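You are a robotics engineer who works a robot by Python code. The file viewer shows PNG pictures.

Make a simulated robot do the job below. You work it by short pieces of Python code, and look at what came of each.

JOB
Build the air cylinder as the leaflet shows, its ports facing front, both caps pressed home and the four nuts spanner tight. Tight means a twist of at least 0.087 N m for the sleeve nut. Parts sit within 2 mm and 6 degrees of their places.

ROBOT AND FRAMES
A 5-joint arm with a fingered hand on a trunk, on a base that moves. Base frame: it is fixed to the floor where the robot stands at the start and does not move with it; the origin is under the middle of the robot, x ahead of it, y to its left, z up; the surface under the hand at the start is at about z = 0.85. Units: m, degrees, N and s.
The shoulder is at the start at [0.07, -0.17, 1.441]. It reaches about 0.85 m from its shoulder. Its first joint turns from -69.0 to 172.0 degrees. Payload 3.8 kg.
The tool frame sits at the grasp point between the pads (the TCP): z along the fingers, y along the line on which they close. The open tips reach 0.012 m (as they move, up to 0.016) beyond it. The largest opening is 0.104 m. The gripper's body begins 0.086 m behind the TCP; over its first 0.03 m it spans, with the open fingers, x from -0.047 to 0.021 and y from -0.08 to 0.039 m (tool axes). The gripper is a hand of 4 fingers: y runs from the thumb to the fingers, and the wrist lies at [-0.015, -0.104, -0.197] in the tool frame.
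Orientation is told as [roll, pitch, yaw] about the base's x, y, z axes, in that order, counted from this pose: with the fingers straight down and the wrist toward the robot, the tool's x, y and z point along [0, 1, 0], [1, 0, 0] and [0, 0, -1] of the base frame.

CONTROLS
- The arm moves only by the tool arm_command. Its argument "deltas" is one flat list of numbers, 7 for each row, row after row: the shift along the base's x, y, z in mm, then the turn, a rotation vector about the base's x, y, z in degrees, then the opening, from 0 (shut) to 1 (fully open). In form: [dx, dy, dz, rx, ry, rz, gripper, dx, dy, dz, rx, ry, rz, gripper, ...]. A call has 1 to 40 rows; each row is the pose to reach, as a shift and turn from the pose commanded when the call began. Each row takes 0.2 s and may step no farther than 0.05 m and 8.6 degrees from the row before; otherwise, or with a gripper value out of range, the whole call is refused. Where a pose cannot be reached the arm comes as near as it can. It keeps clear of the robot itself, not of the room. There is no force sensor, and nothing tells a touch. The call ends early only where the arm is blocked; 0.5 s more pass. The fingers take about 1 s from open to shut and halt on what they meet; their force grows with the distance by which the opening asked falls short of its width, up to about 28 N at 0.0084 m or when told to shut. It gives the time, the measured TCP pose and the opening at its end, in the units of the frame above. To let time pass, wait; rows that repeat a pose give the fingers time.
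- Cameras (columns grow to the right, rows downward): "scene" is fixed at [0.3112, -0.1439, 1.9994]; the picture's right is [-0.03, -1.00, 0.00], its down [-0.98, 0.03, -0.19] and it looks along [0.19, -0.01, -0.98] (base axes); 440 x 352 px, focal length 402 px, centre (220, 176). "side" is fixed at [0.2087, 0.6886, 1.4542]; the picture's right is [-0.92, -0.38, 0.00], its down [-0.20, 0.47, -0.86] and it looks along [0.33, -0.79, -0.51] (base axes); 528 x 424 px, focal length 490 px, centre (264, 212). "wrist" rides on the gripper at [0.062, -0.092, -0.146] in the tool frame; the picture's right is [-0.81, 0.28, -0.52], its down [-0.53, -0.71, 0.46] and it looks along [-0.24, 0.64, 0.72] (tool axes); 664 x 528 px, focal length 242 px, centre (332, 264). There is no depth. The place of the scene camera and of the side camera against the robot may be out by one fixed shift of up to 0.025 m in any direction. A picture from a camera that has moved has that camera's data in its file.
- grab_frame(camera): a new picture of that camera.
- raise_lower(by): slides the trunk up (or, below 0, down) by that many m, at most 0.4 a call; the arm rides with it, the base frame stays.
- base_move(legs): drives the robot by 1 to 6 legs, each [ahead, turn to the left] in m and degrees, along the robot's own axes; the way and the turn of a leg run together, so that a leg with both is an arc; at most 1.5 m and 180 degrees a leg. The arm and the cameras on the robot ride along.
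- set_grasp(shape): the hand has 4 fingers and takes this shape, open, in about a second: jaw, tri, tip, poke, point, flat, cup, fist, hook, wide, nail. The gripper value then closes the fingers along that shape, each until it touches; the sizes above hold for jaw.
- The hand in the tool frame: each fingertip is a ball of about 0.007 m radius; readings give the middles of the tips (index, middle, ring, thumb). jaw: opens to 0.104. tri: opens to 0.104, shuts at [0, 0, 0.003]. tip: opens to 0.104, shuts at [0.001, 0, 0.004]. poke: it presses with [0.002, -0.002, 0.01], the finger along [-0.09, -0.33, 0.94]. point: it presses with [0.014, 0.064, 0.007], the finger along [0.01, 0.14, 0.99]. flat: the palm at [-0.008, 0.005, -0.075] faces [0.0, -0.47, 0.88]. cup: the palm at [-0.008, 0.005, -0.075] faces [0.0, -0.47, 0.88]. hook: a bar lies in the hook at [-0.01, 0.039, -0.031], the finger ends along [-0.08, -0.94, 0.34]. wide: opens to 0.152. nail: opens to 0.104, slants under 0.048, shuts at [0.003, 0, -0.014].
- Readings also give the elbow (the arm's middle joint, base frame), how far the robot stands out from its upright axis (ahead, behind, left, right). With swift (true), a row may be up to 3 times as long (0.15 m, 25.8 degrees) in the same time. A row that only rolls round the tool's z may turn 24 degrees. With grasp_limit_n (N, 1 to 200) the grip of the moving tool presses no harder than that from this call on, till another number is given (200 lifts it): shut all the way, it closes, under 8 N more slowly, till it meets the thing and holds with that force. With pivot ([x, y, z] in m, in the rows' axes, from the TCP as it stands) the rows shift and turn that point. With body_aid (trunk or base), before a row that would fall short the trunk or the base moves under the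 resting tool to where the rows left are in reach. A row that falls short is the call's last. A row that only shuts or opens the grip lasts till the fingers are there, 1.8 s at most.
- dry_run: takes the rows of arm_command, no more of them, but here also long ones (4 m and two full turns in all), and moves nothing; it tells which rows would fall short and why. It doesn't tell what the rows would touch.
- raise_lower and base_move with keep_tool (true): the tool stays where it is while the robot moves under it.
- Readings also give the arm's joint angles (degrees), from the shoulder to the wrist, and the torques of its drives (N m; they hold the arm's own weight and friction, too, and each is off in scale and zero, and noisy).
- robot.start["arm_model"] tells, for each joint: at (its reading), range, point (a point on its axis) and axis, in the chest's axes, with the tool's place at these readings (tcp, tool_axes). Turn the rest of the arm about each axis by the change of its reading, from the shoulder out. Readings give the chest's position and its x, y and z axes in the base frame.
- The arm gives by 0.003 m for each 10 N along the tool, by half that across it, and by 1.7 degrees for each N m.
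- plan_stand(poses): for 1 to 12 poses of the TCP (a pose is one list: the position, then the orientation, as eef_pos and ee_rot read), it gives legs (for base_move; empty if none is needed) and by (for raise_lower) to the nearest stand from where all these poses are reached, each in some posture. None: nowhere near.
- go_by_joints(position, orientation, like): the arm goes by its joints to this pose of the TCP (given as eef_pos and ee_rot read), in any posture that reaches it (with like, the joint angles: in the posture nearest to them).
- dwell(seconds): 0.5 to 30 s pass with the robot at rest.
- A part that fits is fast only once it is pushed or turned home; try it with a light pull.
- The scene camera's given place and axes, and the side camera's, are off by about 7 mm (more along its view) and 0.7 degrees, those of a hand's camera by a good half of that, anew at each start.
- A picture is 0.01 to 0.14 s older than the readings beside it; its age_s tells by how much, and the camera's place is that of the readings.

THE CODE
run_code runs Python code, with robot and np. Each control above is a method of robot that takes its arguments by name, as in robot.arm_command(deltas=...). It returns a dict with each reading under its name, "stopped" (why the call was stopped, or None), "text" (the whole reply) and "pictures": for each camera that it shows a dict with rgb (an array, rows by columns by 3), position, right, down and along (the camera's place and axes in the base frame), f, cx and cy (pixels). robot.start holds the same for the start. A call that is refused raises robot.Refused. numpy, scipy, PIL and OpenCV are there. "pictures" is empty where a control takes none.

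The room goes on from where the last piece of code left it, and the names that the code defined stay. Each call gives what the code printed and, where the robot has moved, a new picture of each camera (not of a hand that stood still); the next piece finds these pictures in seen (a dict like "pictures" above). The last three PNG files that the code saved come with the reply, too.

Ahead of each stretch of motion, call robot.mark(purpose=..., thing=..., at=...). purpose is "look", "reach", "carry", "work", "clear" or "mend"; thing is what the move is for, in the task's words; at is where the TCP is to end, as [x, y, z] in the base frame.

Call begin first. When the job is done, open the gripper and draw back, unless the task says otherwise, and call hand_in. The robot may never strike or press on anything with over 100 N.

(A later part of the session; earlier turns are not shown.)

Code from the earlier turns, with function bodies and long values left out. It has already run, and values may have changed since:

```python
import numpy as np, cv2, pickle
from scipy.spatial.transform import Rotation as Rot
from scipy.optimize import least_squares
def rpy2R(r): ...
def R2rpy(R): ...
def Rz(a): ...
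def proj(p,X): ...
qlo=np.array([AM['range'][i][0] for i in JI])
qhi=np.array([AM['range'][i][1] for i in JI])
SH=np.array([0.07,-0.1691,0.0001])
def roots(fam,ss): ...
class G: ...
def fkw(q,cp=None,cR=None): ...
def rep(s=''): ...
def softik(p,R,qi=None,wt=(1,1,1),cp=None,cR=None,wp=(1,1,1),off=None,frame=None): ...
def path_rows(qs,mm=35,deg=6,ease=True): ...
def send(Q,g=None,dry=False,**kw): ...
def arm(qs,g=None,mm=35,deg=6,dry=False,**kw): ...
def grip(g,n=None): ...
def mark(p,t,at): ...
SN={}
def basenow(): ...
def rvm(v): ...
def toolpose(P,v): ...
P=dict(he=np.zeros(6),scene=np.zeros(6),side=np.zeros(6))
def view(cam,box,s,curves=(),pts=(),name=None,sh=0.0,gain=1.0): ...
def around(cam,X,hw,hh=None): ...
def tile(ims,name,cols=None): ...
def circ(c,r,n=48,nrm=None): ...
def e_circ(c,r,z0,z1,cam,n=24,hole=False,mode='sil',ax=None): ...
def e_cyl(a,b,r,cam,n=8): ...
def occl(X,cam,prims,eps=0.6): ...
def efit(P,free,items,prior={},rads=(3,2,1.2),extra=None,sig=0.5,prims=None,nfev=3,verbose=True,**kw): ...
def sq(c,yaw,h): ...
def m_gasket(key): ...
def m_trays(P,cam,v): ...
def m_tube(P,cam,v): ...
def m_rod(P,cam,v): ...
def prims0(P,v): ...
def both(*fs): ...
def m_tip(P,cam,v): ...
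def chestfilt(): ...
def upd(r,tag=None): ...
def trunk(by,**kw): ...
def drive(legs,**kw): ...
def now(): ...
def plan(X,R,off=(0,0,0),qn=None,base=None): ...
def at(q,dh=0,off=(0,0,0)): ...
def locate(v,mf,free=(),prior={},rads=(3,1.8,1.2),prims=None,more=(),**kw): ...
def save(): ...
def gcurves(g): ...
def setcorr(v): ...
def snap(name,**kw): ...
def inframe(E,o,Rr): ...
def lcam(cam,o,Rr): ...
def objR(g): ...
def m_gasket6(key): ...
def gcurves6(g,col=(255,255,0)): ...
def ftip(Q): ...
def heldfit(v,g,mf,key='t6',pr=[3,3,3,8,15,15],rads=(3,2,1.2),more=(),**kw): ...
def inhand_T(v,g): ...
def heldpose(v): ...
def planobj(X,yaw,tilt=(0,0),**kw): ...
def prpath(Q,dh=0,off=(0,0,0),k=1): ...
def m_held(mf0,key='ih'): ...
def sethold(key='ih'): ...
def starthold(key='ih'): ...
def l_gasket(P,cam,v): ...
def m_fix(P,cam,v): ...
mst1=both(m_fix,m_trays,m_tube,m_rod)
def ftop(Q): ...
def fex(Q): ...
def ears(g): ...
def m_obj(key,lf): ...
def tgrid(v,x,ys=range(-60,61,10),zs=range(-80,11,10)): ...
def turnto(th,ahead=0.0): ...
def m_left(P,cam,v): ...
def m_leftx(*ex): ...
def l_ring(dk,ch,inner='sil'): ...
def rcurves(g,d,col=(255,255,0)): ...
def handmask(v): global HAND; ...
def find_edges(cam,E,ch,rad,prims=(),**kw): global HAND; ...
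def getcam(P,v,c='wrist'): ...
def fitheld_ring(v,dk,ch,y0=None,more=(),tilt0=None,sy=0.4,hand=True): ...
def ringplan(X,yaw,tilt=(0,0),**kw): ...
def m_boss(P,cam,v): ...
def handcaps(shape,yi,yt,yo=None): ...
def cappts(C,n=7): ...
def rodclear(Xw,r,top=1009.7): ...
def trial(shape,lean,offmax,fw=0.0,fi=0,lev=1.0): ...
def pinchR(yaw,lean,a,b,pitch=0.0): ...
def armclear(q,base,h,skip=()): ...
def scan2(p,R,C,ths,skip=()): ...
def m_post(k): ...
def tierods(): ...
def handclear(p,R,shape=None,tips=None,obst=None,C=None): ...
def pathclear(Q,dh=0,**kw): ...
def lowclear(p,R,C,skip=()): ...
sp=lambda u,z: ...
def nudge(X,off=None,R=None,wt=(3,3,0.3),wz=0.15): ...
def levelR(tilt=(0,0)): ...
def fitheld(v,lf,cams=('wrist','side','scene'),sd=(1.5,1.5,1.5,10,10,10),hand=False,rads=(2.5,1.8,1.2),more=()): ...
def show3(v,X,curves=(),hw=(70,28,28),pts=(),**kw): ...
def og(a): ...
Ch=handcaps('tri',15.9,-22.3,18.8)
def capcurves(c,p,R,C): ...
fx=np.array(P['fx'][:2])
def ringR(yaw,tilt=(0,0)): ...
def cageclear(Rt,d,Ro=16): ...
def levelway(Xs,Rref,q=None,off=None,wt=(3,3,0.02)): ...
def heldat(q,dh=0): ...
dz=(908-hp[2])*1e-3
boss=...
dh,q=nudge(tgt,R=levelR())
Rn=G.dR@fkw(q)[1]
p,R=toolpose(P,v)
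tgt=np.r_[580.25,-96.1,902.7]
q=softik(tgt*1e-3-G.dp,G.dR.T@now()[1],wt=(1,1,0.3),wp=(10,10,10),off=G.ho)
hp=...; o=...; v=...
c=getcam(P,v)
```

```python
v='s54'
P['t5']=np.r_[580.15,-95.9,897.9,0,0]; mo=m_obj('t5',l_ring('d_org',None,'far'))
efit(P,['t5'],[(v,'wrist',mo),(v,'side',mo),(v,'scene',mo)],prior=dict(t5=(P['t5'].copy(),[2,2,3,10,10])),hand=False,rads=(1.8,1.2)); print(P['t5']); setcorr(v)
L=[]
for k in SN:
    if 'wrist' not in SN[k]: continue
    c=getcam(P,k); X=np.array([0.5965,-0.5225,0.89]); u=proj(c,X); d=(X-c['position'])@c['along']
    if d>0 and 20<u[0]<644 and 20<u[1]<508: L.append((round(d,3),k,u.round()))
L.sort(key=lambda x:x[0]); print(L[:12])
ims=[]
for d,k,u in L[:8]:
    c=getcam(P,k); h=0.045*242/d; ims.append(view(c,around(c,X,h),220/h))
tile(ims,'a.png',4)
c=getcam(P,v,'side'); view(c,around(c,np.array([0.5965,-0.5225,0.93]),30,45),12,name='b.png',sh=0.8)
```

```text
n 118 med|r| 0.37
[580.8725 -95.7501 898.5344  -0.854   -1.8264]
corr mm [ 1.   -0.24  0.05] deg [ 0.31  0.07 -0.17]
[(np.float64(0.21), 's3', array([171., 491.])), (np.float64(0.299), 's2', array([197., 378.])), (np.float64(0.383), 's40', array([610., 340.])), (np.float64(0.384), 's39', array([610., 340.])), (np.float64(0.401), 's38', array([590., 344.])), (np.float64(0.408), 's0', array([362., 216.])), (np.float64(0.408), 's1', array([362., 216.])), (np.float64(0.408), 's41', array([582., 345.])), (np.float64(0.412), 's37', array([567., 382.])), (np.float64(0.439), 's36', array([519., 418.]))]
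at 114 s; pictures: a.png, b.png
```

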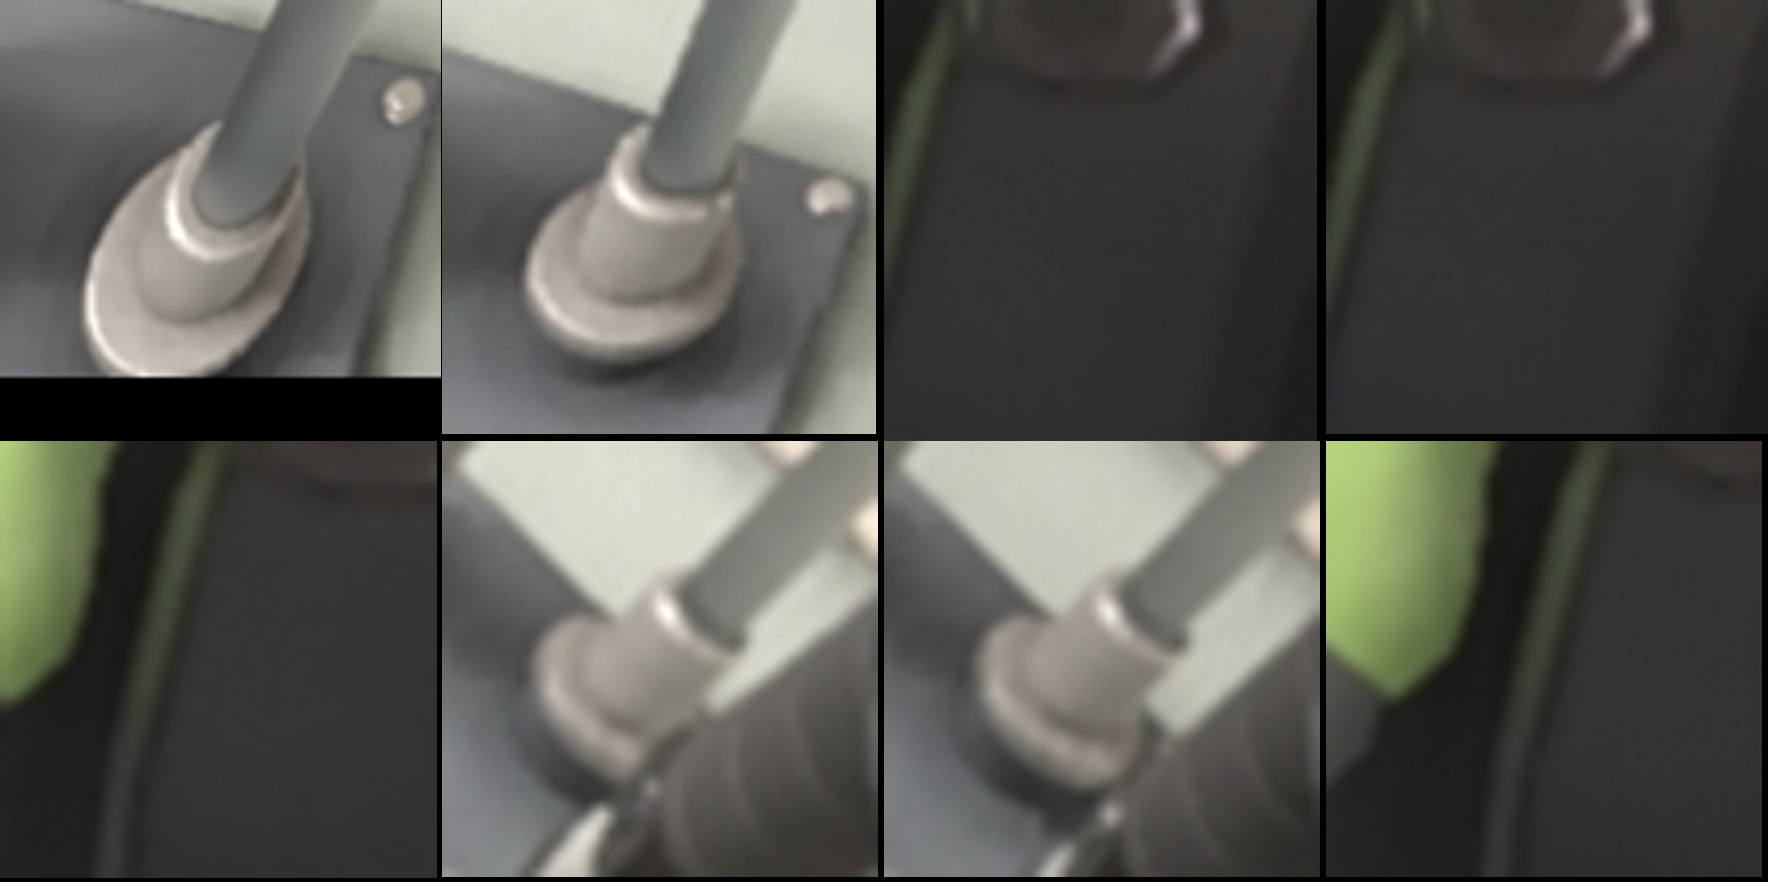

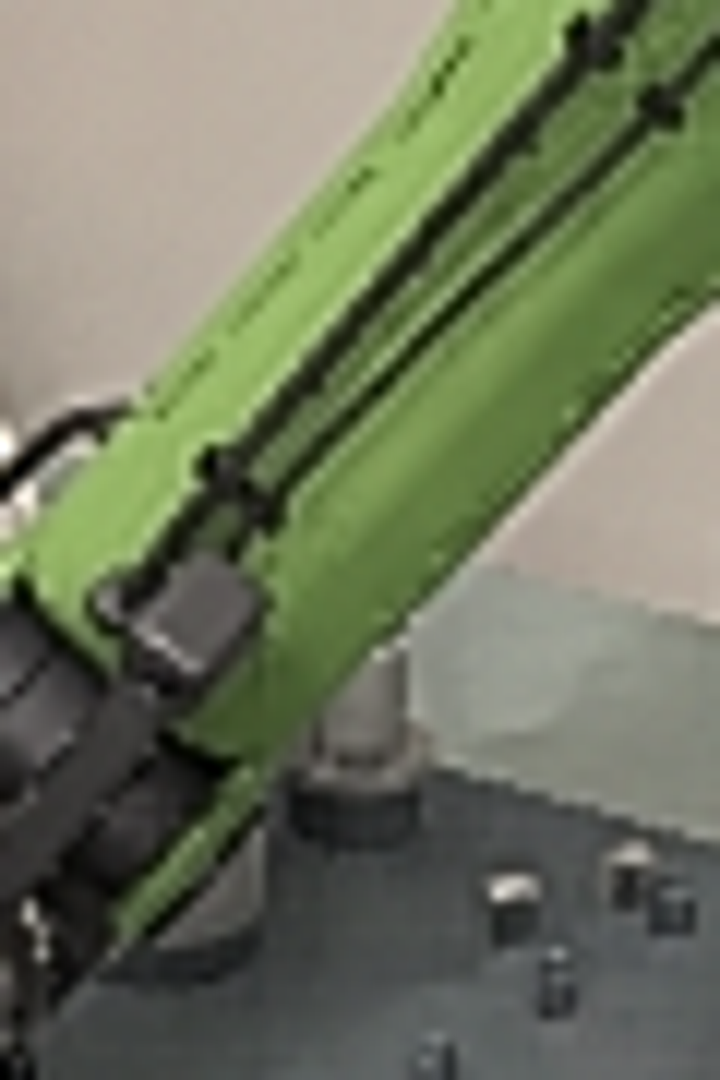

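```python
src='''
def yawsols(X,Rref,off=(0,0,0),base=None,h=None,ys=np.arange(-180,180.1,2)):
    """poses Rz(yaw)@Rref with tool point off (m) at X (mm): list of (yaw,q)"""
    base=basenow() if base is None else base; h=G.hc if h is None else h
    Rb=Rz(base[2]); Xc=Rb.T@(np.array(X)*1e-3-[base[0],base[1],h]); off=np.array(off,float)
    def fam(s):
        Rs=Rot.from_euler('z',(s-base[2])[:,None],degrees=True).as_matrix()@Rref
        return Xc-Rs@off,Rs
    return [(s,q) for s,q in roots(fam,ys) if q[0]<100]
def marg(q): return min((q-qlo).min(),(qhi-q).min())
'''
exec(src,globals()); open('lib22.py','w').write(src)
Rup=rpy2R([0,0,0])
for dz in (-0.33,-0.4,-0.47,-0.54,-0.6):
    print('dz',dz,' rows x, cols y=',np.arange(0.1,-0.71,-0.1).round(1))
    for x in np.arange(0.7,0.05,-0.1):
        row=[]
        for y in np.arange(0.1,-0.71,-0.1):
            s=yawsols(np.array([x,y,dz])*1e3,Rup,base=(0,0,0),h=0.0)
            row.append('/'.join('%d'%a for a,q in s).rjust(13))
        print('%.1f'%x,''.join(row))
```

```text
dz -0.33  rows x, cols y= [ 0.1  0.  -0.1 -0.2 -0.3 -0.4 -0.5 -0.6 -0.7]
0.7            33           22            8           -6          -21          -33          -40                          
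0.6                         29           10           -8          -27      -45/-11          -59          -65             
0.5                         37           12          -10       -35/-2        -60/8        -83/6      -95/-14          -88
0.4                                      15          -12   -43/81/120                        75           31     -128/-12
0.3                                                  102                                                             -176
0.2                                                                                                                      
0.1                                                                                                                    38
dz -0.4  rows x, cols y= [ 0.1  0.  -0.1 -0.2 -0.3 -0.4 -0.5 -0.6 -0.7]
0.7            31           20            7           -6          -20          -32                                       
0.6                         27            9           -8          -25          -42          -56          -61             
0.5                         33           11           -9          -31          -54          -77          -90          -82
0.4                                      12          -10          -36       -71/32           26      -164/-5         -123
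0.3                                                               -35                                                    
0.2                                                                                                                    14
0.1                                                                                                                    20
dz -0.47  rows x, cols y= [ 0.1  0.  -0.1 -0.2 -0.3 -0.4 -0.5 -0.6 -0.7]
0.7                         19            7           -6          -18                                                    
0.6            39           24            8           -7          -23          -38          -51                          
0.5                         28            9           -8          -27          -47          -68          -80             
0.4                                      10           -8          -28          -56    -140/-101         -135         -110
0.3                                       8           -6          -22   -61/-18/34                        -1             
0.2                                                    0                       -92                        30          -12
0.1                                                                           -100                                     -2
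dz -0.54  rows x, cols y= [ 0.1  0.  -0.1 -0.2 -0.3 -0.4 -0.5 -0.6 -0.7]
0.7                                                                                                                      
0.6            35           22            7           -6          -20          -34          -45                          
0.5                         24            8           -7          -23          -40          -58          -69             
0.4                         25            8           -7          -23     -161/-43-168/-164/-72         -101             
0.3                                       6           -5          -17          -33                                       
0.2                                       1            0            1      -123/17       -73/14       -58/-8             
0.1                                                                           -118          -91            9      -69/-30
dz -0.6  rows x, cols y= [ 0.1  0.  -0.1 -0.2 -0.3 -0.4 -0.5 -0.6 -0.7]
0.7                                                                                                                      
0.6                         19            7           -6          -19          -31                                       
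0.5            37           22            7           -6          -20          -35          -50                          
0.4                     21/170        7/174           -6     -172/-20     -169/-36          -57          -78             
0.3                        156            5           -4          -15     -149/-29     -127/-54                          
0.2                        146            2           -1           -5      -136/-8     -100/-17                          
0.1                        141       -2/162            1       -155/6      -130/10       -103/4      -83/-16
at 114 s; pictures: none, as the robot has not moved
```

```python
TG=dict(rod=(596.5,-522.5,995),rodup=(596.5,-522.5,1050),fxhi=(580,-96,1160),fxlo=(580,-96,1000),blueP=(606,56,875),brassA=(662,280,873),brassB=(587,299,873),dark=(719,186,873),red=(700,112,878),white=(639,192,858),black=(736,259,885),tube=(616,-445,945),g1=(658,-281,870),cap=(442,-452,885))
def mainsol(X,base,h,Rref=Rup,off=(0,0,0)):
    sh=np.array(base[:2])+(Rz(base[2])@SH)[:2]; az=np.degrees(np.arctan2(X[1]*1e-3-sh[1],X[0]*1e-3-sh[0]))
    s=yawsols(X,Rref,off,base,h,ys=np.arange(az-40,az+40,2)); s=[x for x in s if x[1][1]<60]
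    return min(s,key=lambda x:abs(x[0]-az)) if s else None
res=[]
for x in (0.04,0.08,0.12,0.16):
  for y in (0,0.05,0.1,0.15,0.2):
    for th in (-10,0,10,20,30):
        b=(x,y,th); o={}
        for k,X in TG.items():
            best=-99
            for h in ((1.48,) if k=='fxhi' else (1.3,1.36,1.42,1.48)):
                s=mainsol(X,b,h)
                if s and marg(s[1])>best: best=marg(s[1]); yw=s[0]
            o[k]=(best,yw if best>-99 else 0)
        res.append((b,o))
res.sort(key=lambda r:(-sum(v[0]>2 for v in r[1].values()),abs(r[1]['fxlo'][1]+14)))
for b,o in res[:25]: print(b,'fxyaw %d'%o['fxlo'][1],'min %.0f'%min(v[0] for v in o.values()),[k for k,v in o.items() if v[0]<=2])
```

```text
(0.04, 0.15, 10) fxyaw -23 min -99 ['cap']
(0.08, 0.2, 0) fxyaw -25 min 1 ['brassB']
(0.08, 0.15, 0) fxyaw -16 min -99 ['brassA', 'brassB']
(0.04, 0.15, 0) fxyaw -17 min 0 ['brassA', 'brassB']
(0.12, 0.2, 0) fxyaw -26 min -99 ['brassB', 'cap']
(0.04, 0.1, 10) fxyaw -14 min -99 ['rod', 'rodup', 'cap']
(0.08, 0.1, 0) fxyaw -8 min -99 ['brassA', 'brassB', 'black']
(0.04, 0.1, 0) fxyaw -8 min -99 ['brassA', 'brassB', 'black']
(0.12, 0.2, -10) fxyaw -21 min -99 ['brassA', 'brassB', 'black']
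(0.16, 0.2, -10) fxyaw -21 min -99 ['brassA', 'brassB', 'black']
(0.08, 0.15, 10) fxyaw -23 min -99 ['rod', 'rodup', 'cap']
(0.04, 0.2, 0) fxyaw -24 min -99 ['rod', 'rodup', 'cap']
(0.16, 0.2, 0) fxyaw -27 min -99 ['rod', 'brassB', 'cap']
(0.04, 0.2, 10) fxyaw -34 min -99 ['rod', 'rodup', 'cap']
(0.08, 0.1, 10) fxyaw -13 min -99 ['rod', 'rodup', 'brassB', 'cap']
(0.04, 0.05, 20) fxyaw -12 min -99 ['rod', 'rodup', 'tube', 'cap']
(0.12, 0.15, 0) fxyaw -16 min -99 ['rodup', 'brassA', 'brassB', 'cap']
(0.16, 0.1, 20) fxyaw -11 min -99 ['rod', 'rodup', 'fxhi', 'tube']
(0.12, 0.1, 20) fxyaw -17 min -99 ['rod', 'rodup', 'fxhi', 'tube']
(0.08, 0.05, 30) fxyaw -17 min -99 ['rod', 'rodup', 'fxhi', 'tube']
(0.04, 0, 30) fxyaw -10 min -99 ['rod', 'rodup', 'fxhi', 'tube']
(0.08, 0.05, 20) fxyaw -9 min -99 ['rod', 'rodup', 'fxhi', 'tube']
(0.12, 0.05, 30) fxyaw -8 min -99 ['rod', 'rodup', 'fxhi', 'tube']
(0.08, 0.2, -10) fxyaw -19 min -99 ['rod', 'brassA', 'brassB', 'black']
(0.12, 0.1, 0) fxyaw -7 min -99 ['rodup', 'brassA', 'brassB', 'black']
at 114 s; pictures: none, as the robot has not moved
```

```python
Co=handcaps('tri',20.5,-24.5,22.5); X,r=cappts(Co)
Rn=now()[1]
best=max((cageclear(Rn,np.array([a,b]))[0].min(),a,b) for a in np.arange(0,10,.5) for b in np.arange(-12,0,.5)); print(best,cageclear(Rn,np.array(best[1:])))
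q=softik(np.r_[fx+best[1:],906]*1e-3-G.dp,G.dR.T@Rn,wt=(1,1,0.5),wp=(10,10,3),off=G.ho); print(heldat(q),cageclear(G.dR@fkw(q)[1],heldat(q)[:2]-fx))
mark('clear','bumper',at(q,1.485-G.hc)); arm(q,mm=6); trunk(1.485-G.hc); rep()
v='s55'; o=snap(v); o['built']=1
locate(v,both(m_leftx(),m_trays,m_fix)); setcorr(v)
P['t5']=np.r_[580.15,-95.9,898,0,0]; mo=m_obj('t5',l_ring('d_org',None,'far'))
efit(P,['t5'],[(v,'wrist',mo),(v,'side',mo),(v,'scene',mo)],prior=dict(t5=(P['t5'].copy(),[2,2,3,10,10])),hand=False,rads=(1.8,1.2)); print(P['t5'])
show3(v,P['t5'],hw=(40,22,22))
# plan to the rod
b0=np.r_[basenow()[:2],0.0]
for th in (-4,0,4,8):
    b=np.r_[b0[:2],th]; print(th,[(k,(lambda s:None if s is None else (round(s[0]),round(marg(s[1])),armclear(s[1],b,h,skip=('rod','cage'))))(mainsol(Xx,b,h))) for k,Xx,h in (('hov',(596.5,-522.5,1045),1.485),('gr',(596.5,-522.5,995),1.435),('up',(596.5,-522.5,1100),1.485),('hi',(580,-96,1170),1.485))])
```

```text
(np.float64(9.332740291149683), np.float64(5.5), np.float64(-12.0)) (array([ 9.3327, 35.6556,  9.4787, 15.8682]), np.float64(-0.06532860661445739), array([0, 0, 9, 1]))
[ 585.7794 -107.7559  906.0349    0.8603   35.5271] (array([ 9.2565, 35.5844,  9.5516, 15.9683]), np.float64(-0.03829082778250381), array([0, 0, 9, 1]))
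 t117.3 p [ 0.5878 -0.1147  1.0485] rpy [ 62.3 -12.   35.5] w0.0336 h1.4850 base [ 0.1116  0.0035 47.4   ] | meas-model mm [ 0.2 -1.1 -1.7] deg [ 0.2  0.1 -0.2]
n 357 med|r| 0.20
s55 [-0.71  0.32  0.18  0.12 -0.09 -0.1 ] +- [0.13 0.23 0.34 0.04 0.05 0.03]
corr mm [-0.49 -0.13 -1.64] deg [ 0.38  0.07 -0.27]
n 124 med|r| 0.35
[580.662  -95.7913 899.1315  -2.1913  -2.9638]
-4 [('hov', (-70, 35, (181, 'wrist', 'wall'))), ('gr', (-70, 35, (140, 'wrist', 'tube'))), ('up', (-76, 23, (186, 'wrist', 'wall'))), ('hi', (20, 8, (272, 'upper', 'table')))]
0 [('hov', None), ('gr', None), ('up', None), ('hi', (15, 9, (263, 'upper', 'table')))]
4 [('hov', None), ('gr', None), ('up', None), ('hi', (11, 9, (254, 'upper', 'table')))]
8 [('hov', None), ('gr', None), ('up', None), ('hi', (6, 8, (248, 'upper', 'table')))]
at 117 s; pictures: scene, wrist, side, a.png
```

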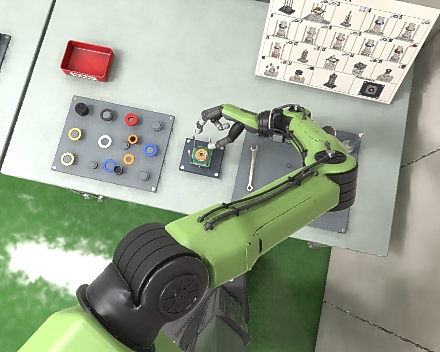

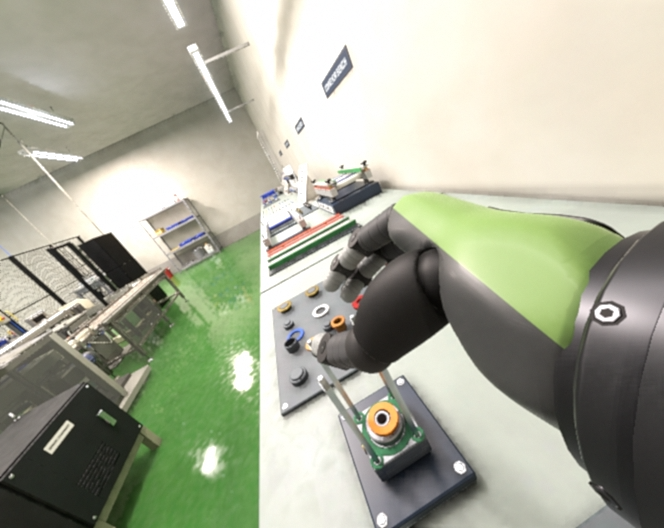

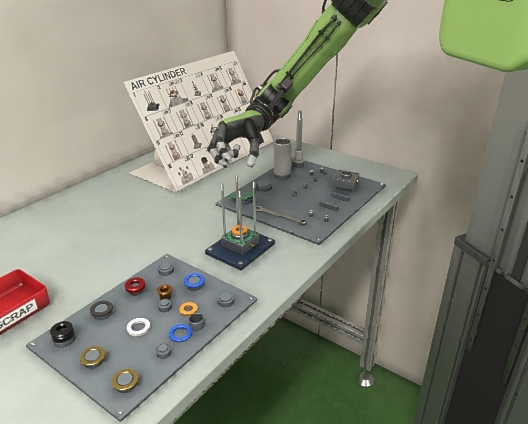

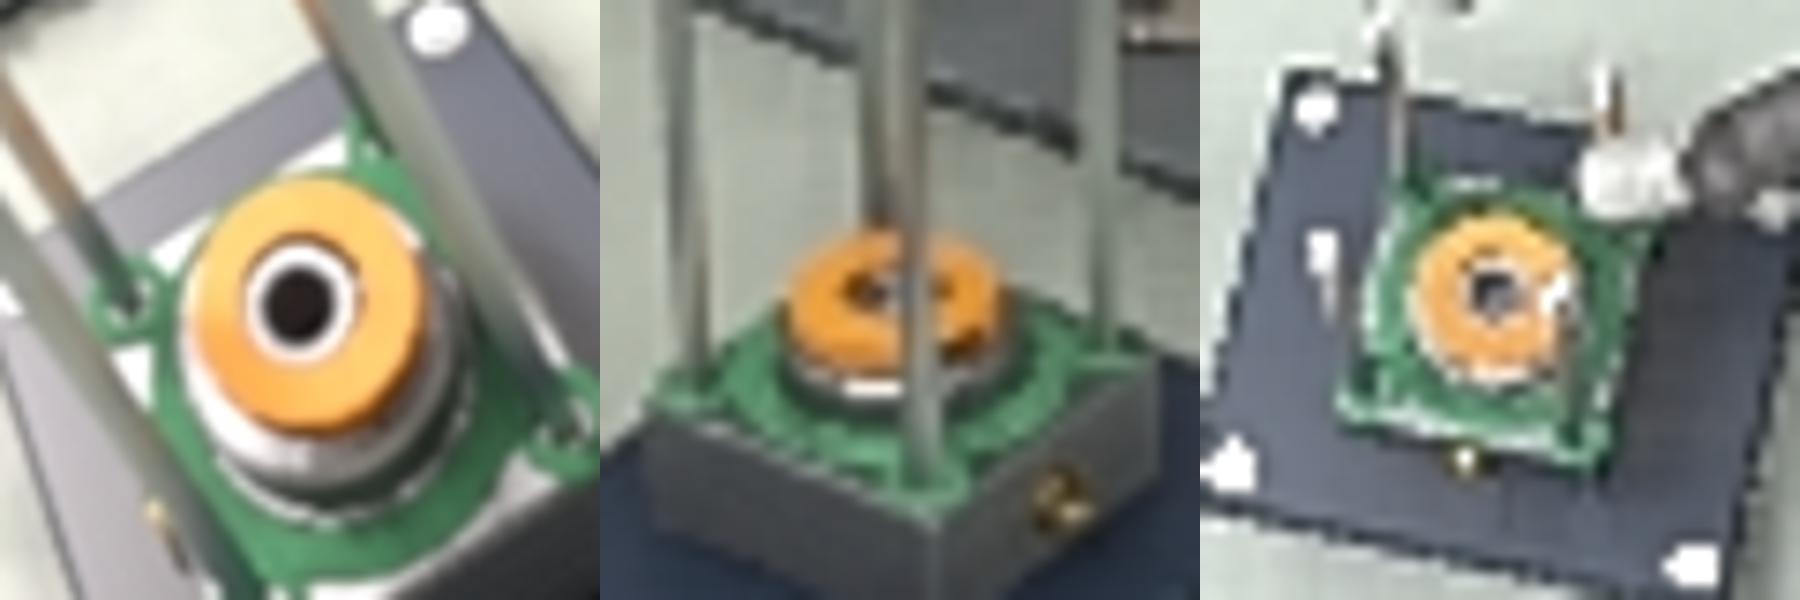

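```python
for th in (-8,-4,0,4):
    b=np.r_[b0[:2],th]
    for k,Xx,h in (('hov',(596.5,-522.5,1045),1.485),('up',(596.5,-522.5,1090),1.485),('mid',(600,-400,1130),1.485),('mid2',(590,-250,1170),1.485),('hi',(580,-96,1170),1.485),('hi2',(580,-96,1155),1.485)):
        print(th,k,[(round(a),q.round().tolist(),armclear(q,b,h,skip=('rod','cage'))) for a,q in yawsols(Xx,Rup,base=b,h=h)])
print(G.q)
```

```text
-8 hov [(-62, [20.0, 29.0, 79.0, -76.0, 50.0], (175, 'wrist', 'wall'))]
-8 up [(-66, [22.0, 31.0, 85.0, -85.0, 51.0], (178, 'wrist', 'wall'))]
-8 mid [(-45, [18.0, 22.0, 106.0, -94.0, 36.0], (267, 'upper', 'wall'))]
-8 mid2 [(-14, [17.0, 4.0, 123.0, -103.0, 6.0], (260, 'upper', 'table'))]
-8 hi [(24, [15.0, -20.0, 123.0, -106.0, -33.0], (283, 'upper', 'table'))]
-8 hi2 [(24, [13.0, -19.0, 121.0, -103.0, -33.0], (283, 'upper', 'table'))]
-4 hov [(-70, [17.0, 33.0, 80.0, -80.0, 60.0], (181, 'wrist', 'wall'))]
-4 up [(-75, [20.0, 35.0, 85.0, -90.0, 63.0], (185, 'wrist', 'wall'))]
-4 mid [(-52, [16.0, 27.0, 108.0, -98.0, 47.0], (252, 'upper', 'wall')), (-13, [-59.0, 137.0, 107.0, -25.0, 145.0], (185, 'upper', 'wall'))]
-4 mid2 [(-19, [15.0, 10.0, 125.0, -105.0, 16.0], (258, 'upper', 'table'))]
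-4 hi [(20, [14.0, -15.0, 126.0, -106.0, -25.0], (272, 'upper', 'table'))]
-4 hi2 [(19, [12.0, -15.0, 125.0, -103.0, -25.0], (273, 'upper', 'table'))]
0 hov [(-81, [16.0, 37.0, 79.0, -86.0, 73.0], (187, 'wrist', 'tube'))]
0 up [(-87, [19.0, 38.0, 83.0, -97.0, 76.0], (192, 'wrist', 'wall')), (-25, [-65.0, 122.0, 88.0, -15.0, 144.0], (137, 'wrist', 'wall'))]
0 mid [(-61, [13.0, 32.0, 108.0, -103.0, 58.0], (240, 'upper', 'wall')), (-4, [-55.0, 125.0, 106.0, -19.0, 128.0], (151, 'upper', 'wall'))]
0 mid2 [(-24, [13.0, 15.0, 127.0, -107.0, 26.0], (259, 'upper', 'table'))]
0 hi [(15, [13.0, -10.0, 129.0, -106.0, -16.0], (263, 'upper', 'table'))]
0 hi2 [(15, [11.0, -10.0, 128.0, -103.0, -16.0], (263, 'upper', 'table'))]
4 hov [(-97, [17.0, 39.0, 74.0, -95.0, 88.0], (186, 'wrist', 'tube'))]
4 up [(-106, [22.0, 40.0, 76.0, -106.0, 92.0], (198, 'wrist', 'wall')), (-16, [-59.0, 110.0, 86.0, -9.0, 127.0], (123, 'upper', 'wall'))]
4 mid [(-73, [12.0, 36.0, 108.0, -109.0, 72.0], (235, 'upper', 'wall')), (28, [-50.0, 112.0, 95.0, 10.0, 93.0], (126, 'upper', 'wall'))]
4 mid2 [(-30, [11.0, 21.0, 129.0, -109.0, 36.0], (263, 'upper', 'table')), (10, [-49.0, 135.0, 126.0, -30.0, 130.0], (220, 'upper', 'wall'))]
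4 hi [(11, [11.0, -5.0, 132.0, -106.0, -7.0], (254, 'upper', 'table'))]
4 hi2 [(11, [9.0, -5.0, 131.0, -103.0, -7.0], (255, 'upper', 'table'))]
[-42.8653  57.2694  64.5325  67.3724 102.3901]
at 117 s; pictures: none, as the robot has not moved
```

```python
b1=np.r_[b0[:2],-4.5]
print([(th,armclear(G.q,np.r_[b0[:2],th],G.hc,skip=('cage',))) for th in (40,30,20,10,0,-4.5)])
yw,qH=[s for s in yawsols((596.5,-522.5,1055),Rup,base=b1,h=G.hc) if s[1][1]<60][0]; print(yw,qH)
Q=path_rows([qH],mm=45,deg=8)
for q in Q: print((at(q)*1e3).round(),R2rpy(fkw(q)[1]).round(),handclear(at(q),fkw(q)[1],C=Co),armclear(q,basenow(),G.hc))
```

```text
[(40, (112, 'fore', 'rod')), (30, (105, 'fore', 'rod')), (20, (106, 'fore', 'wall')), (10, (51, 'fore', 'wall')), (0, (11, 'fore', 'wall')), (-4.5, (-1, 'fore', 'wall'))]
-69.69770930715849 [ 18.045   33.1147  81.3918 -81.8161  59.6723]
[ 600. -106. 1041.] [ 60. -13.  34.] ((21.8, 3, 9), 1026.5) (105, 'wrist', 'cage')
[ 628.  -90. 1026.] [ 55. -14.  30.] ((10.2, 3, 10), 1011.2) (89, 'wrist', 'cage')
[ 662.  -72. 1012.] [ 50. -16.  26.] ((21.9, 0, 9), 995.8) (74, 'wrist', 'cage')
[ 696.  -57. 1000.] [ 45. -17.  22.] ((50.1, 0, 11), 983.5) (63, 'wrist', 'cage')
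[730. -43. 992.] [ 40. -19.  17.] ((64.5, 3, 16), 974.4) (59, 'wrist', 'cage')
[762. -32. 986.] [ 35. -19.  12.] ((68.0, 3, 16), 968.4) (61, 'wrist', 'cage')
[791. -21. 984.] [ 31. -19.   8.] ((72.7, 3, 16), 965.8) (63, 'fore', 'cage')
[815. -12. 984.] [ 26. -19.   3.] ((83.3, 0, 16), 966.5) (69, 'fore', 'cage')
[832.  -4. 988.] [ 22. -18.  -1.] ((95.6, 0, 16), 970.3) (85, 'fore', 'cage')
[843.   5. 994.] [ 17. -16.  -5.] ((117.3, 0, 16), 977.0) (104, 'fore', 'cage')
[ 848.   15. 1003.] [ 13. -13.  -9.] ((145.2, 0, 16), 986.8) (125, 'fore', 'cage')
[ 846.   25. 1014.] [  9. -10. -12.] ((174.3, 0, 16), 999.9) (144, 'fore', 'cage')
[ 839.   37. 1029.] [  5.  -6. -15.] ((200.9, 0, 16), 1016.6) (159, 'upper', 'cage')
[ 828.   48. 1045.] [  2.  -2. -17.] ((224.2, 0, 16), 1033.8) (157, 'upper', 'cage')
[ 821.   54. 1053.] [ -0.  -0. -18.] ((229.1, 0, 10), 1042.7) (157, 'upper', 'cage')
at 117 s; pictures: none, as the robot has not moved
```

```python
src='''
def blend(qB,n=5,lift=0.0,zmin=None,qA=None,bow=(0,0),wt=0.3):
    """joint waypoints near the joint-straight way, with the TCP pulled onto a straight (arched) line"""
    qA=G.q if qA is None else qA; pA,_=fkw(qA); pB,_=fkw(qB); W=[]
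    for t in np.arange(1,n+1)/(n+1):
        qi=qA+t*(qB-qA); p=pA+t*(pB-pA)+4*t*(1-t)*np.r_[bow,lift]*1e-3
        if zmin: p[2]=max(p[2],zmin*1e-3)
        s=least_squares(lambda q:np.r_[(fkw(q)[0]-p)*1e3*[.3,.3,1],wt*(q-qi)],np.clip(qi,qlo+1e-3,qhi-1e-3),bounds=(qlo,qhi)); W.append(s.x)
    return W+[qB]
'''
exec(src,globals()); open('lib23.py','w').write(src)
Q=path_rows(blend(qH,4,lift=12),mm=45,deg=8)
for q in Q: print((at(q)*1e3).round(),R2rpy(fkw(q)[1]).round(),handclear(at(q),fkw(q)[1],C=Co),armclear(q,basenow(),G.hc))
hc_,ac_=pathclear(Q,C=Co)
print([armclear(qH,np.r_[b0[:2],th],G.hc) for th in (40,30,20,10,0,-4.5)])
if hc_>12 and ac_>20:
    mark('reach','piston rod',[0.5965,-0.5225,1.055]); send(Q,0.40); turnto(-4.5); rep(); print(basenow())
    v='s56'; o=snap(v); o['built']=1
    locate(v,mst1,rads=(5,3,1.8,1.2)); setcorr(v)
    c=getcam(P,v); view(c,(0,0,664,528),2,name='a.png')
```

```text
[ 600. -104. 1051.] [ 59. -13.  37.] ((29.9, 3, 9), 1036.4) (110, 'wrist', 'cage')
[ 627.  -83. 1056.] [ 53. -16.  39.] ((32.5, 0, 9), 1039.7) (108, 'wrist', 'cage')
[ 658.  -60. 1060.] [ 45. -18.  41.] ((42.7, 0, 9), 1042.5) (111, 'wrist', 'cage')
[ 686.  -39. 1061.] [ 37. -20.  42.] ((68.2, 0, 9), 1043.2) (117, 'wrist', 'cage')
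[ 701.  -19. 1057.] [ 31. -20.  41.] ((82.1, 0, 10), 1038.1) (113, 'wrist', 'cage')
[ 708.    0. 1055.] [ 25. -20.  40.] ((94.8, 0, 10), 1036.7) (112, 'wrist', 'cage')
[ 711.   15. 1056.] [ 20. -20.  39.] ((103.8, 0, 11), 1037.9) (115, 'wrist', 'cage')
[ 715.   21. 1059.] [ 14. -19.  37.] ((111.6, 0, 11), 1040.4) (122, 'wrist', 'cage')
[ 725.   16. 1061.] [  8. -18.  34.] ((117.7, 0, 11), 1042.8) (130, 'wrist', 'cage')
[ 742.   -1. 1061.] [  1. -17.  31.] ((122.7, 0, 11), 1043.9) (136, 'wrist', 'cage')
[ 759.  -16. 1062.] [ -2. -17.  25.] ((129.9, 0, 11), 1044.0) (139, 'wrist', 'cage')
[ 770.  -18. 1059.] [ -2. -17.  18.] ((136.4, 0, 11), 1041.8) (139, 'wrist', 'cage')
[ 775.   -5. 1056.] [  0. -17.   9.] ((144.7, 0, 16), 1039.0) (142, 'wrist', 'cage')
[ 781.   20. 1058.] [  3. -15.   2.] ((160.4, 0, 16), 1041.7) (157, 'wrist', 'cage')
[ 795.   37. 1062.] [  4. -11.  -6.] ((186.4, 0, 16), 1047.2) (171, 'fore', 'cage')
[ 808.   44. 1057.] [  3.  -7. -12.] ((206.2, 0, 16), 1044.0) (163, 'upper', 'cage')
[ 817.   50. 1054.] [  1.  -2. -16.] ((221.9, 0, 10), 1042.2) (157, 'upper', 'cage')
[ 821.   54. 1053.] [ -0.  -0. -18.] ((229.1, 0, 10), 1042.7) (157, 'upper', 'cage')
hand (29.9, 3, 9) low 1036.3 arm (108, 'wrist', 'cage')
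[(166, 'upper', 'cage'), (182, 'fore', 'cage'), (205, 'fore', 'cage'), (212, 'wrist', 'tube'), (153, 'wrist', 'rod'), (144, 'wrist', 'rod')]
 t124.4 p [ 0.5962 -0.5228  1.0544] rpy [  0.1   0.1 -69.8] w0.0402 h1.4850 base [ 0.1103 -0.0004 -4.7   ] | meas-model mm [ 0.4  0.5 -0.7] deg [ 0.1 -0.1 -0.1]
[ 0.1108 -0.0011 -4.5138]
n 89 med|r| 0.17
s56 [-0.85  0.26  0.07  0.03 -0.01 -0.01] +- [0.16 0.17 0.37 0.07 0.07 0.06]
corr mm [-0.58  0.94 -0.19] deg [ 0.18 -0.07 -0.08]
at 124 s; pictures: scene, wrist, side, a.png
```

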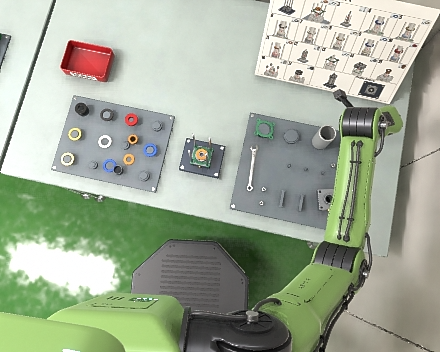

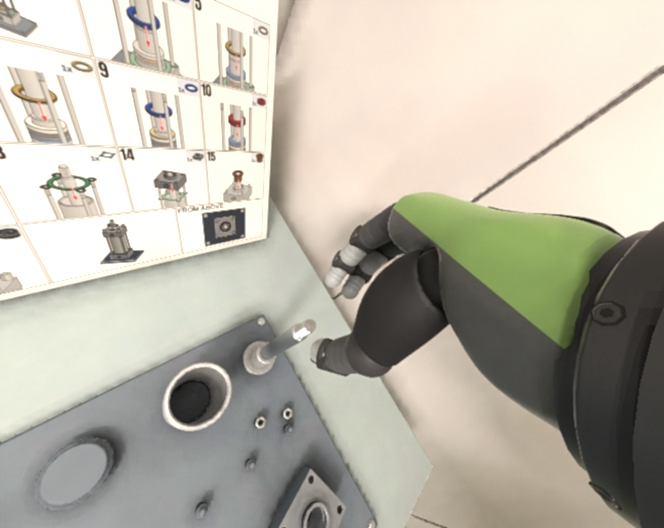

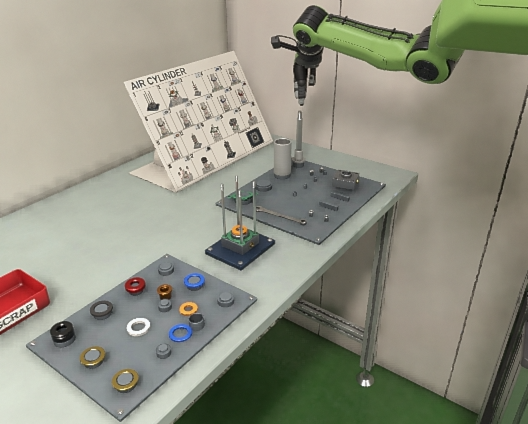

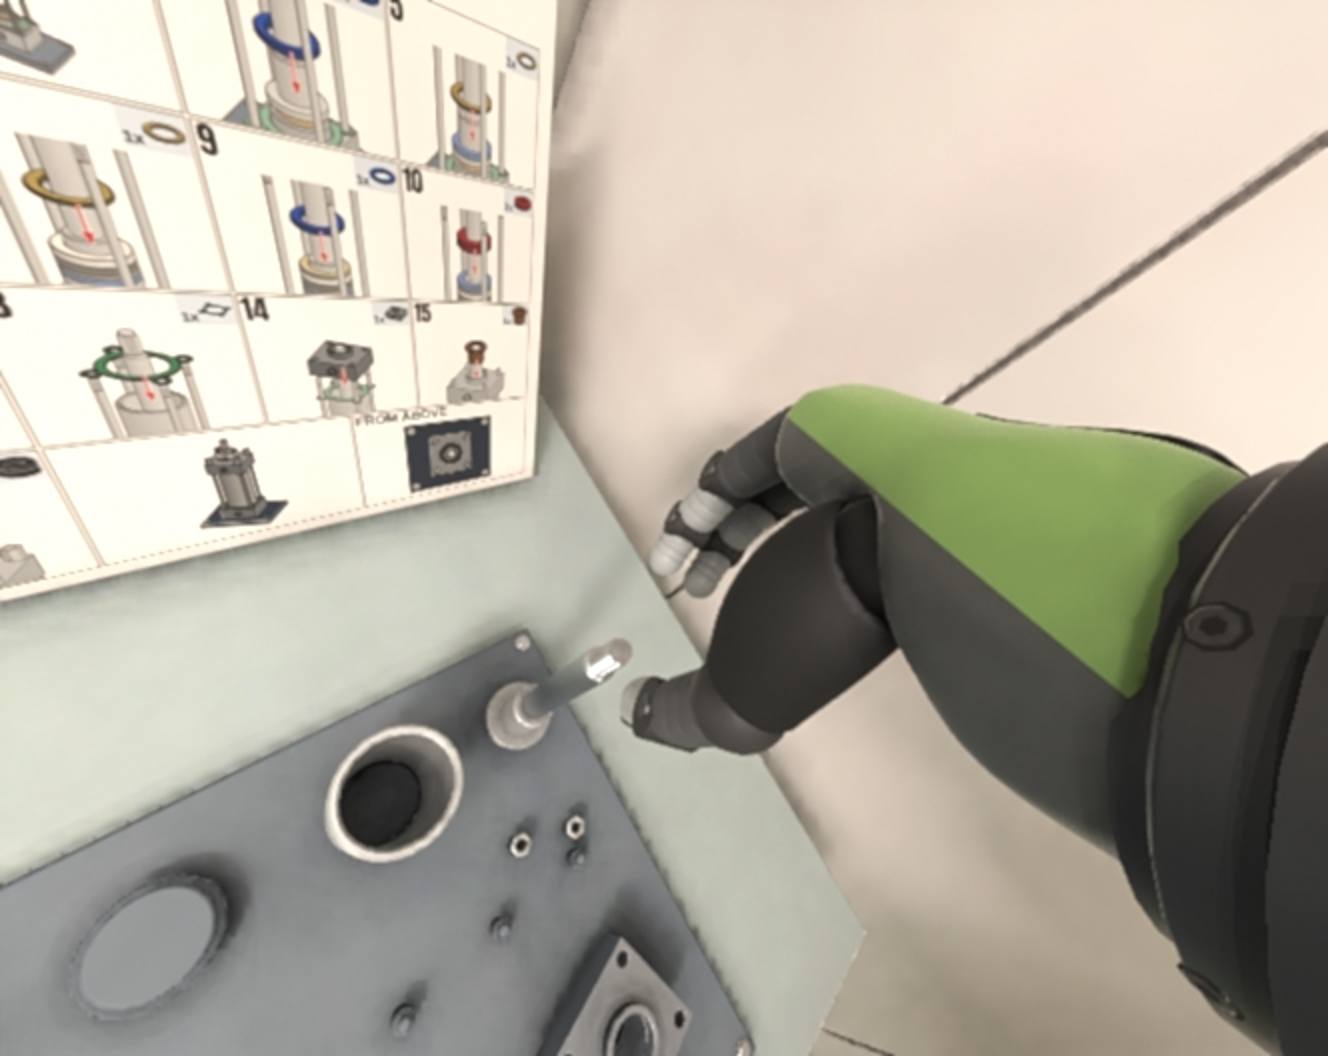

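```python
src='''
def l_prod(spear=False,shaft=(35,115),tip=True):
    def f(P,cam,v):
        rf,tf,rh,hh,rr,hr,rt,ht=P['d_rod']; cz=cam['position'][2]*1e3; o=[]
        def vis(E,pr): return E[:3]+(E[3]&~occl(E[0],cam,pr),)
        pr=[('c',0,0,rf,-tf,0),('c',0,0,rh,0,hh),('c',0,0,rr,hh,hr),('c',0,0,rt,hr,ht)]
        o+=[(vis(e_circ((0,0),rf,-tf,0,cam,28),pr[1:]),None),(vis(e_cyl([0,0,8],[0,0,hh-4],rh,cam,5),pr[2:]),None),(e_cyl([0,0,shaft[0]],[0,0,shaft[1]],rr,cam,14),None)]
        if tip: o+=[(e_cyl([0,0,hr+4],[0,0,ht-3],rt,cam,3),None),(e_circ((0,0),rt-1,ht,ht,cam,10,mode='far'),None)]
        if spear: rs,hs=P['d_spear']; o.append((vis(e_cyl([0,0,-tf-2],[0,0,-tf-hs+2],rs,cam,5),pr[:1]),None))
        return o
    return f
def pcurves(g,col=(0,255,255),spear=False):
    rf,tf,rh,hh,rr,hr,rt,ht=P['d_rod']; o=np.array(g[:3]); Rr=objR(g) if len(g)==6 else rvm(np.array([g[3],g[4],0.])); L=[(rf,0),(rf,-tf),(rh,0),(rh,hh),(rr,hr),(rt,ht)]
    if spear: L+=[(P['d_spear'][0],-tf-P['d_spear'][1])]
    return [((circ([0,0,z],r)@Rr.T+o)*1e-3,col) for r,z in L]
'''
exec(src,globals()); open('lib24.py','w').write(src)
P['d_rod']=np.array([19,4,11.7,24,7.85,127,6,143.]); P['prod']=np.r_[596.5,-522.5,875,0,0]
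mo=m_obj('prod',l_prod())
its=[(k,'wrist',mo) for k in ('s2','s3','s56','s0')]+[('s56','side',mo),('s55','side',mo),('s45','side',mo),('s45','scene',mo),('s46','scene',mo)]
sd=efit(P,['prod','d_rod'],its,prior=dict(prod=(P['prod'].copy(),[2,2,3,1,1]),d_rod=(P['d_rod'].copy(),[1,1,1,.01,.5,.01,.5,4])),rads=(3,2,1.3))
print(P['prod'],P['d_rod'],sd)
ims=[]
for k,cn,X_,h in (('s2','wrist',(596.5,-522.5,885),35),('s3','wrist',(596.5,-522.5,885),50),('s56','wrist',(596.5,-522.5,960),50),('s56','side',(596.5,-522.5,945),36),('s2','wrist',(596.5,-522.5,1005),35),('s3','wrist',(596.5,-522.5,1005),70)):
    c=getcam(P,k,cn); ims.append(view(c,around(c,np.array(X_)*1e-3,h),290/h,curves=pcurves(P['prod'])))
tile(ims,'a.png',3)
```

```text
n 600 med|r| 0.19
[ 596.3831 -522.2777  878.5299    0.1582    0.168 ] [ 19.3283   2.363   11.7792  24.       7.8369 127.       5.7088 139.0495] {'prod': array([0.0981, 0.076 , 0.3868, 0.0543, 0.0683]), 'd_rod': array([0.0939, 0.4948, 0.1082, 0.01  , 0.0484, 0.01  , 0.0889, 0.447 ])}
at 124 s; pictures: a.png
```

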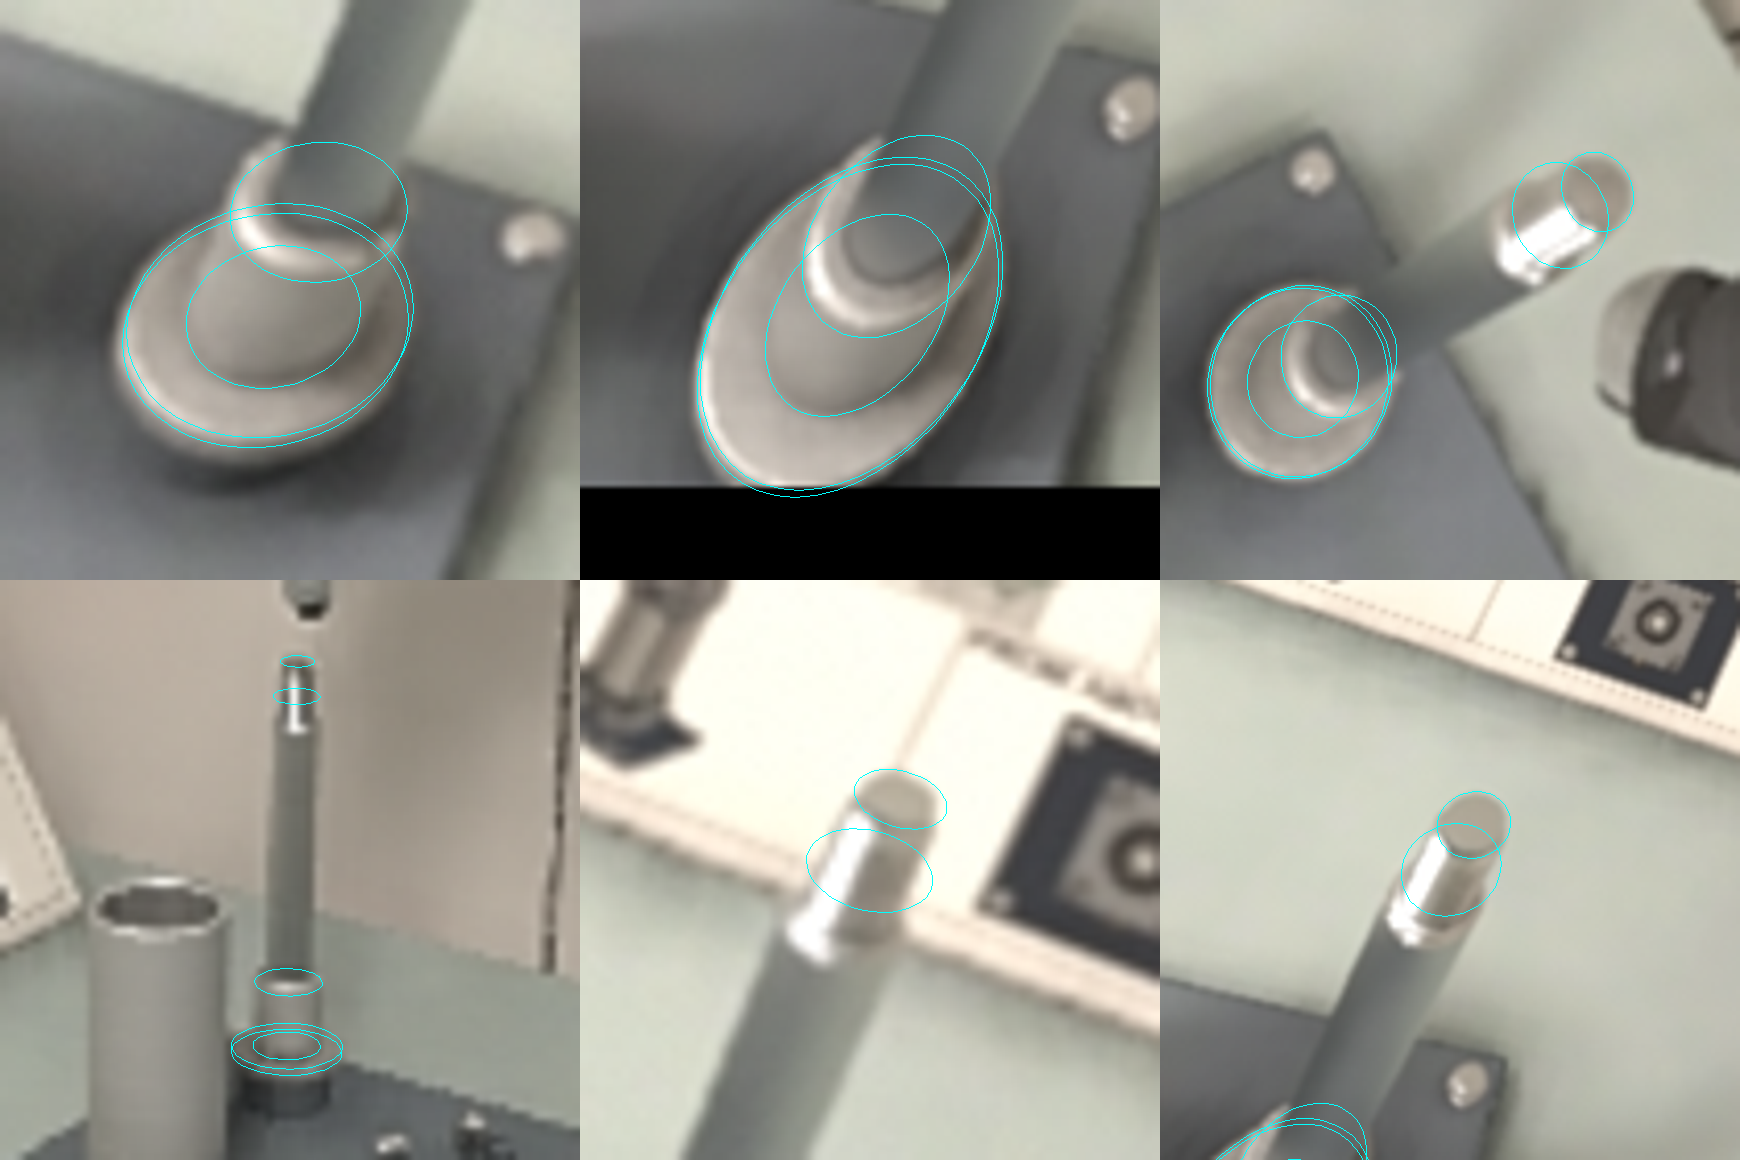

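```python
P['d_rod']=np.array([19.3,5.0,11.8,24.5,7.85,118,5.8,139.0])
offr=np.array([0,0.0015,0.0035]); print((now()[0]+now()[1]@offr)*1e3)
tg=np.r_[596.7,-522.6,989.5]
dh,q=nudge(tg,off=offr,R=rpy2R([0,0,R2rpy(now()[1])[2]]))
mark('reach','piston rod',at(q,dh)); send([q]); trunk(dh); rep()
v='s57'; o=snap(v); o['built']=1
locate(v,both(m_trays,m_tube,m_obj('prod',l_prod(shaft=(35,95))))); setcorr(v)
print((now()[0]+now()[1]@offr)*1e3, 'rod axis there',P['prod'][:3]+rvm(np.r_[P['prod'][3:],0])@[0,0,111])
show3(v,(596.5,-522.5,990),pcurves(P['prod']),hw=(80,25,25))
```

```text
[ 595.7483 -523.7409 1051.4185]
nudge: turn [ 0.02 -0.01  0.75] dz 0.3 miss [0.   0.01]
 t127.0 p [ 0.597  -0.5203  0.994 ] rpy [  0.1  -0.2 -69. ] w0.0402 h1.4228 base [ 0.1103 -0.0004 -4.7   ] | meas-model mm [-0.3  1.6  0.8] deg [ 0.  -0.2 -0.1]
n 122 med|r| 0.15
s57 [-0.39 -0.57  0.6   0.08  0.02  0.05] +- [0.08 0.09 0.26 0.07 0.05 0.05]
corr mm [-0.7   0.6   1.17] deg [ 0.11 -0.15 -0.03]
[ 597.1202 -522.6948  990.8576] rod axis there [ 596.7086 -522.5841  989.529 ]
at 127 s; pictures: scene, wrist, side, a.png
```

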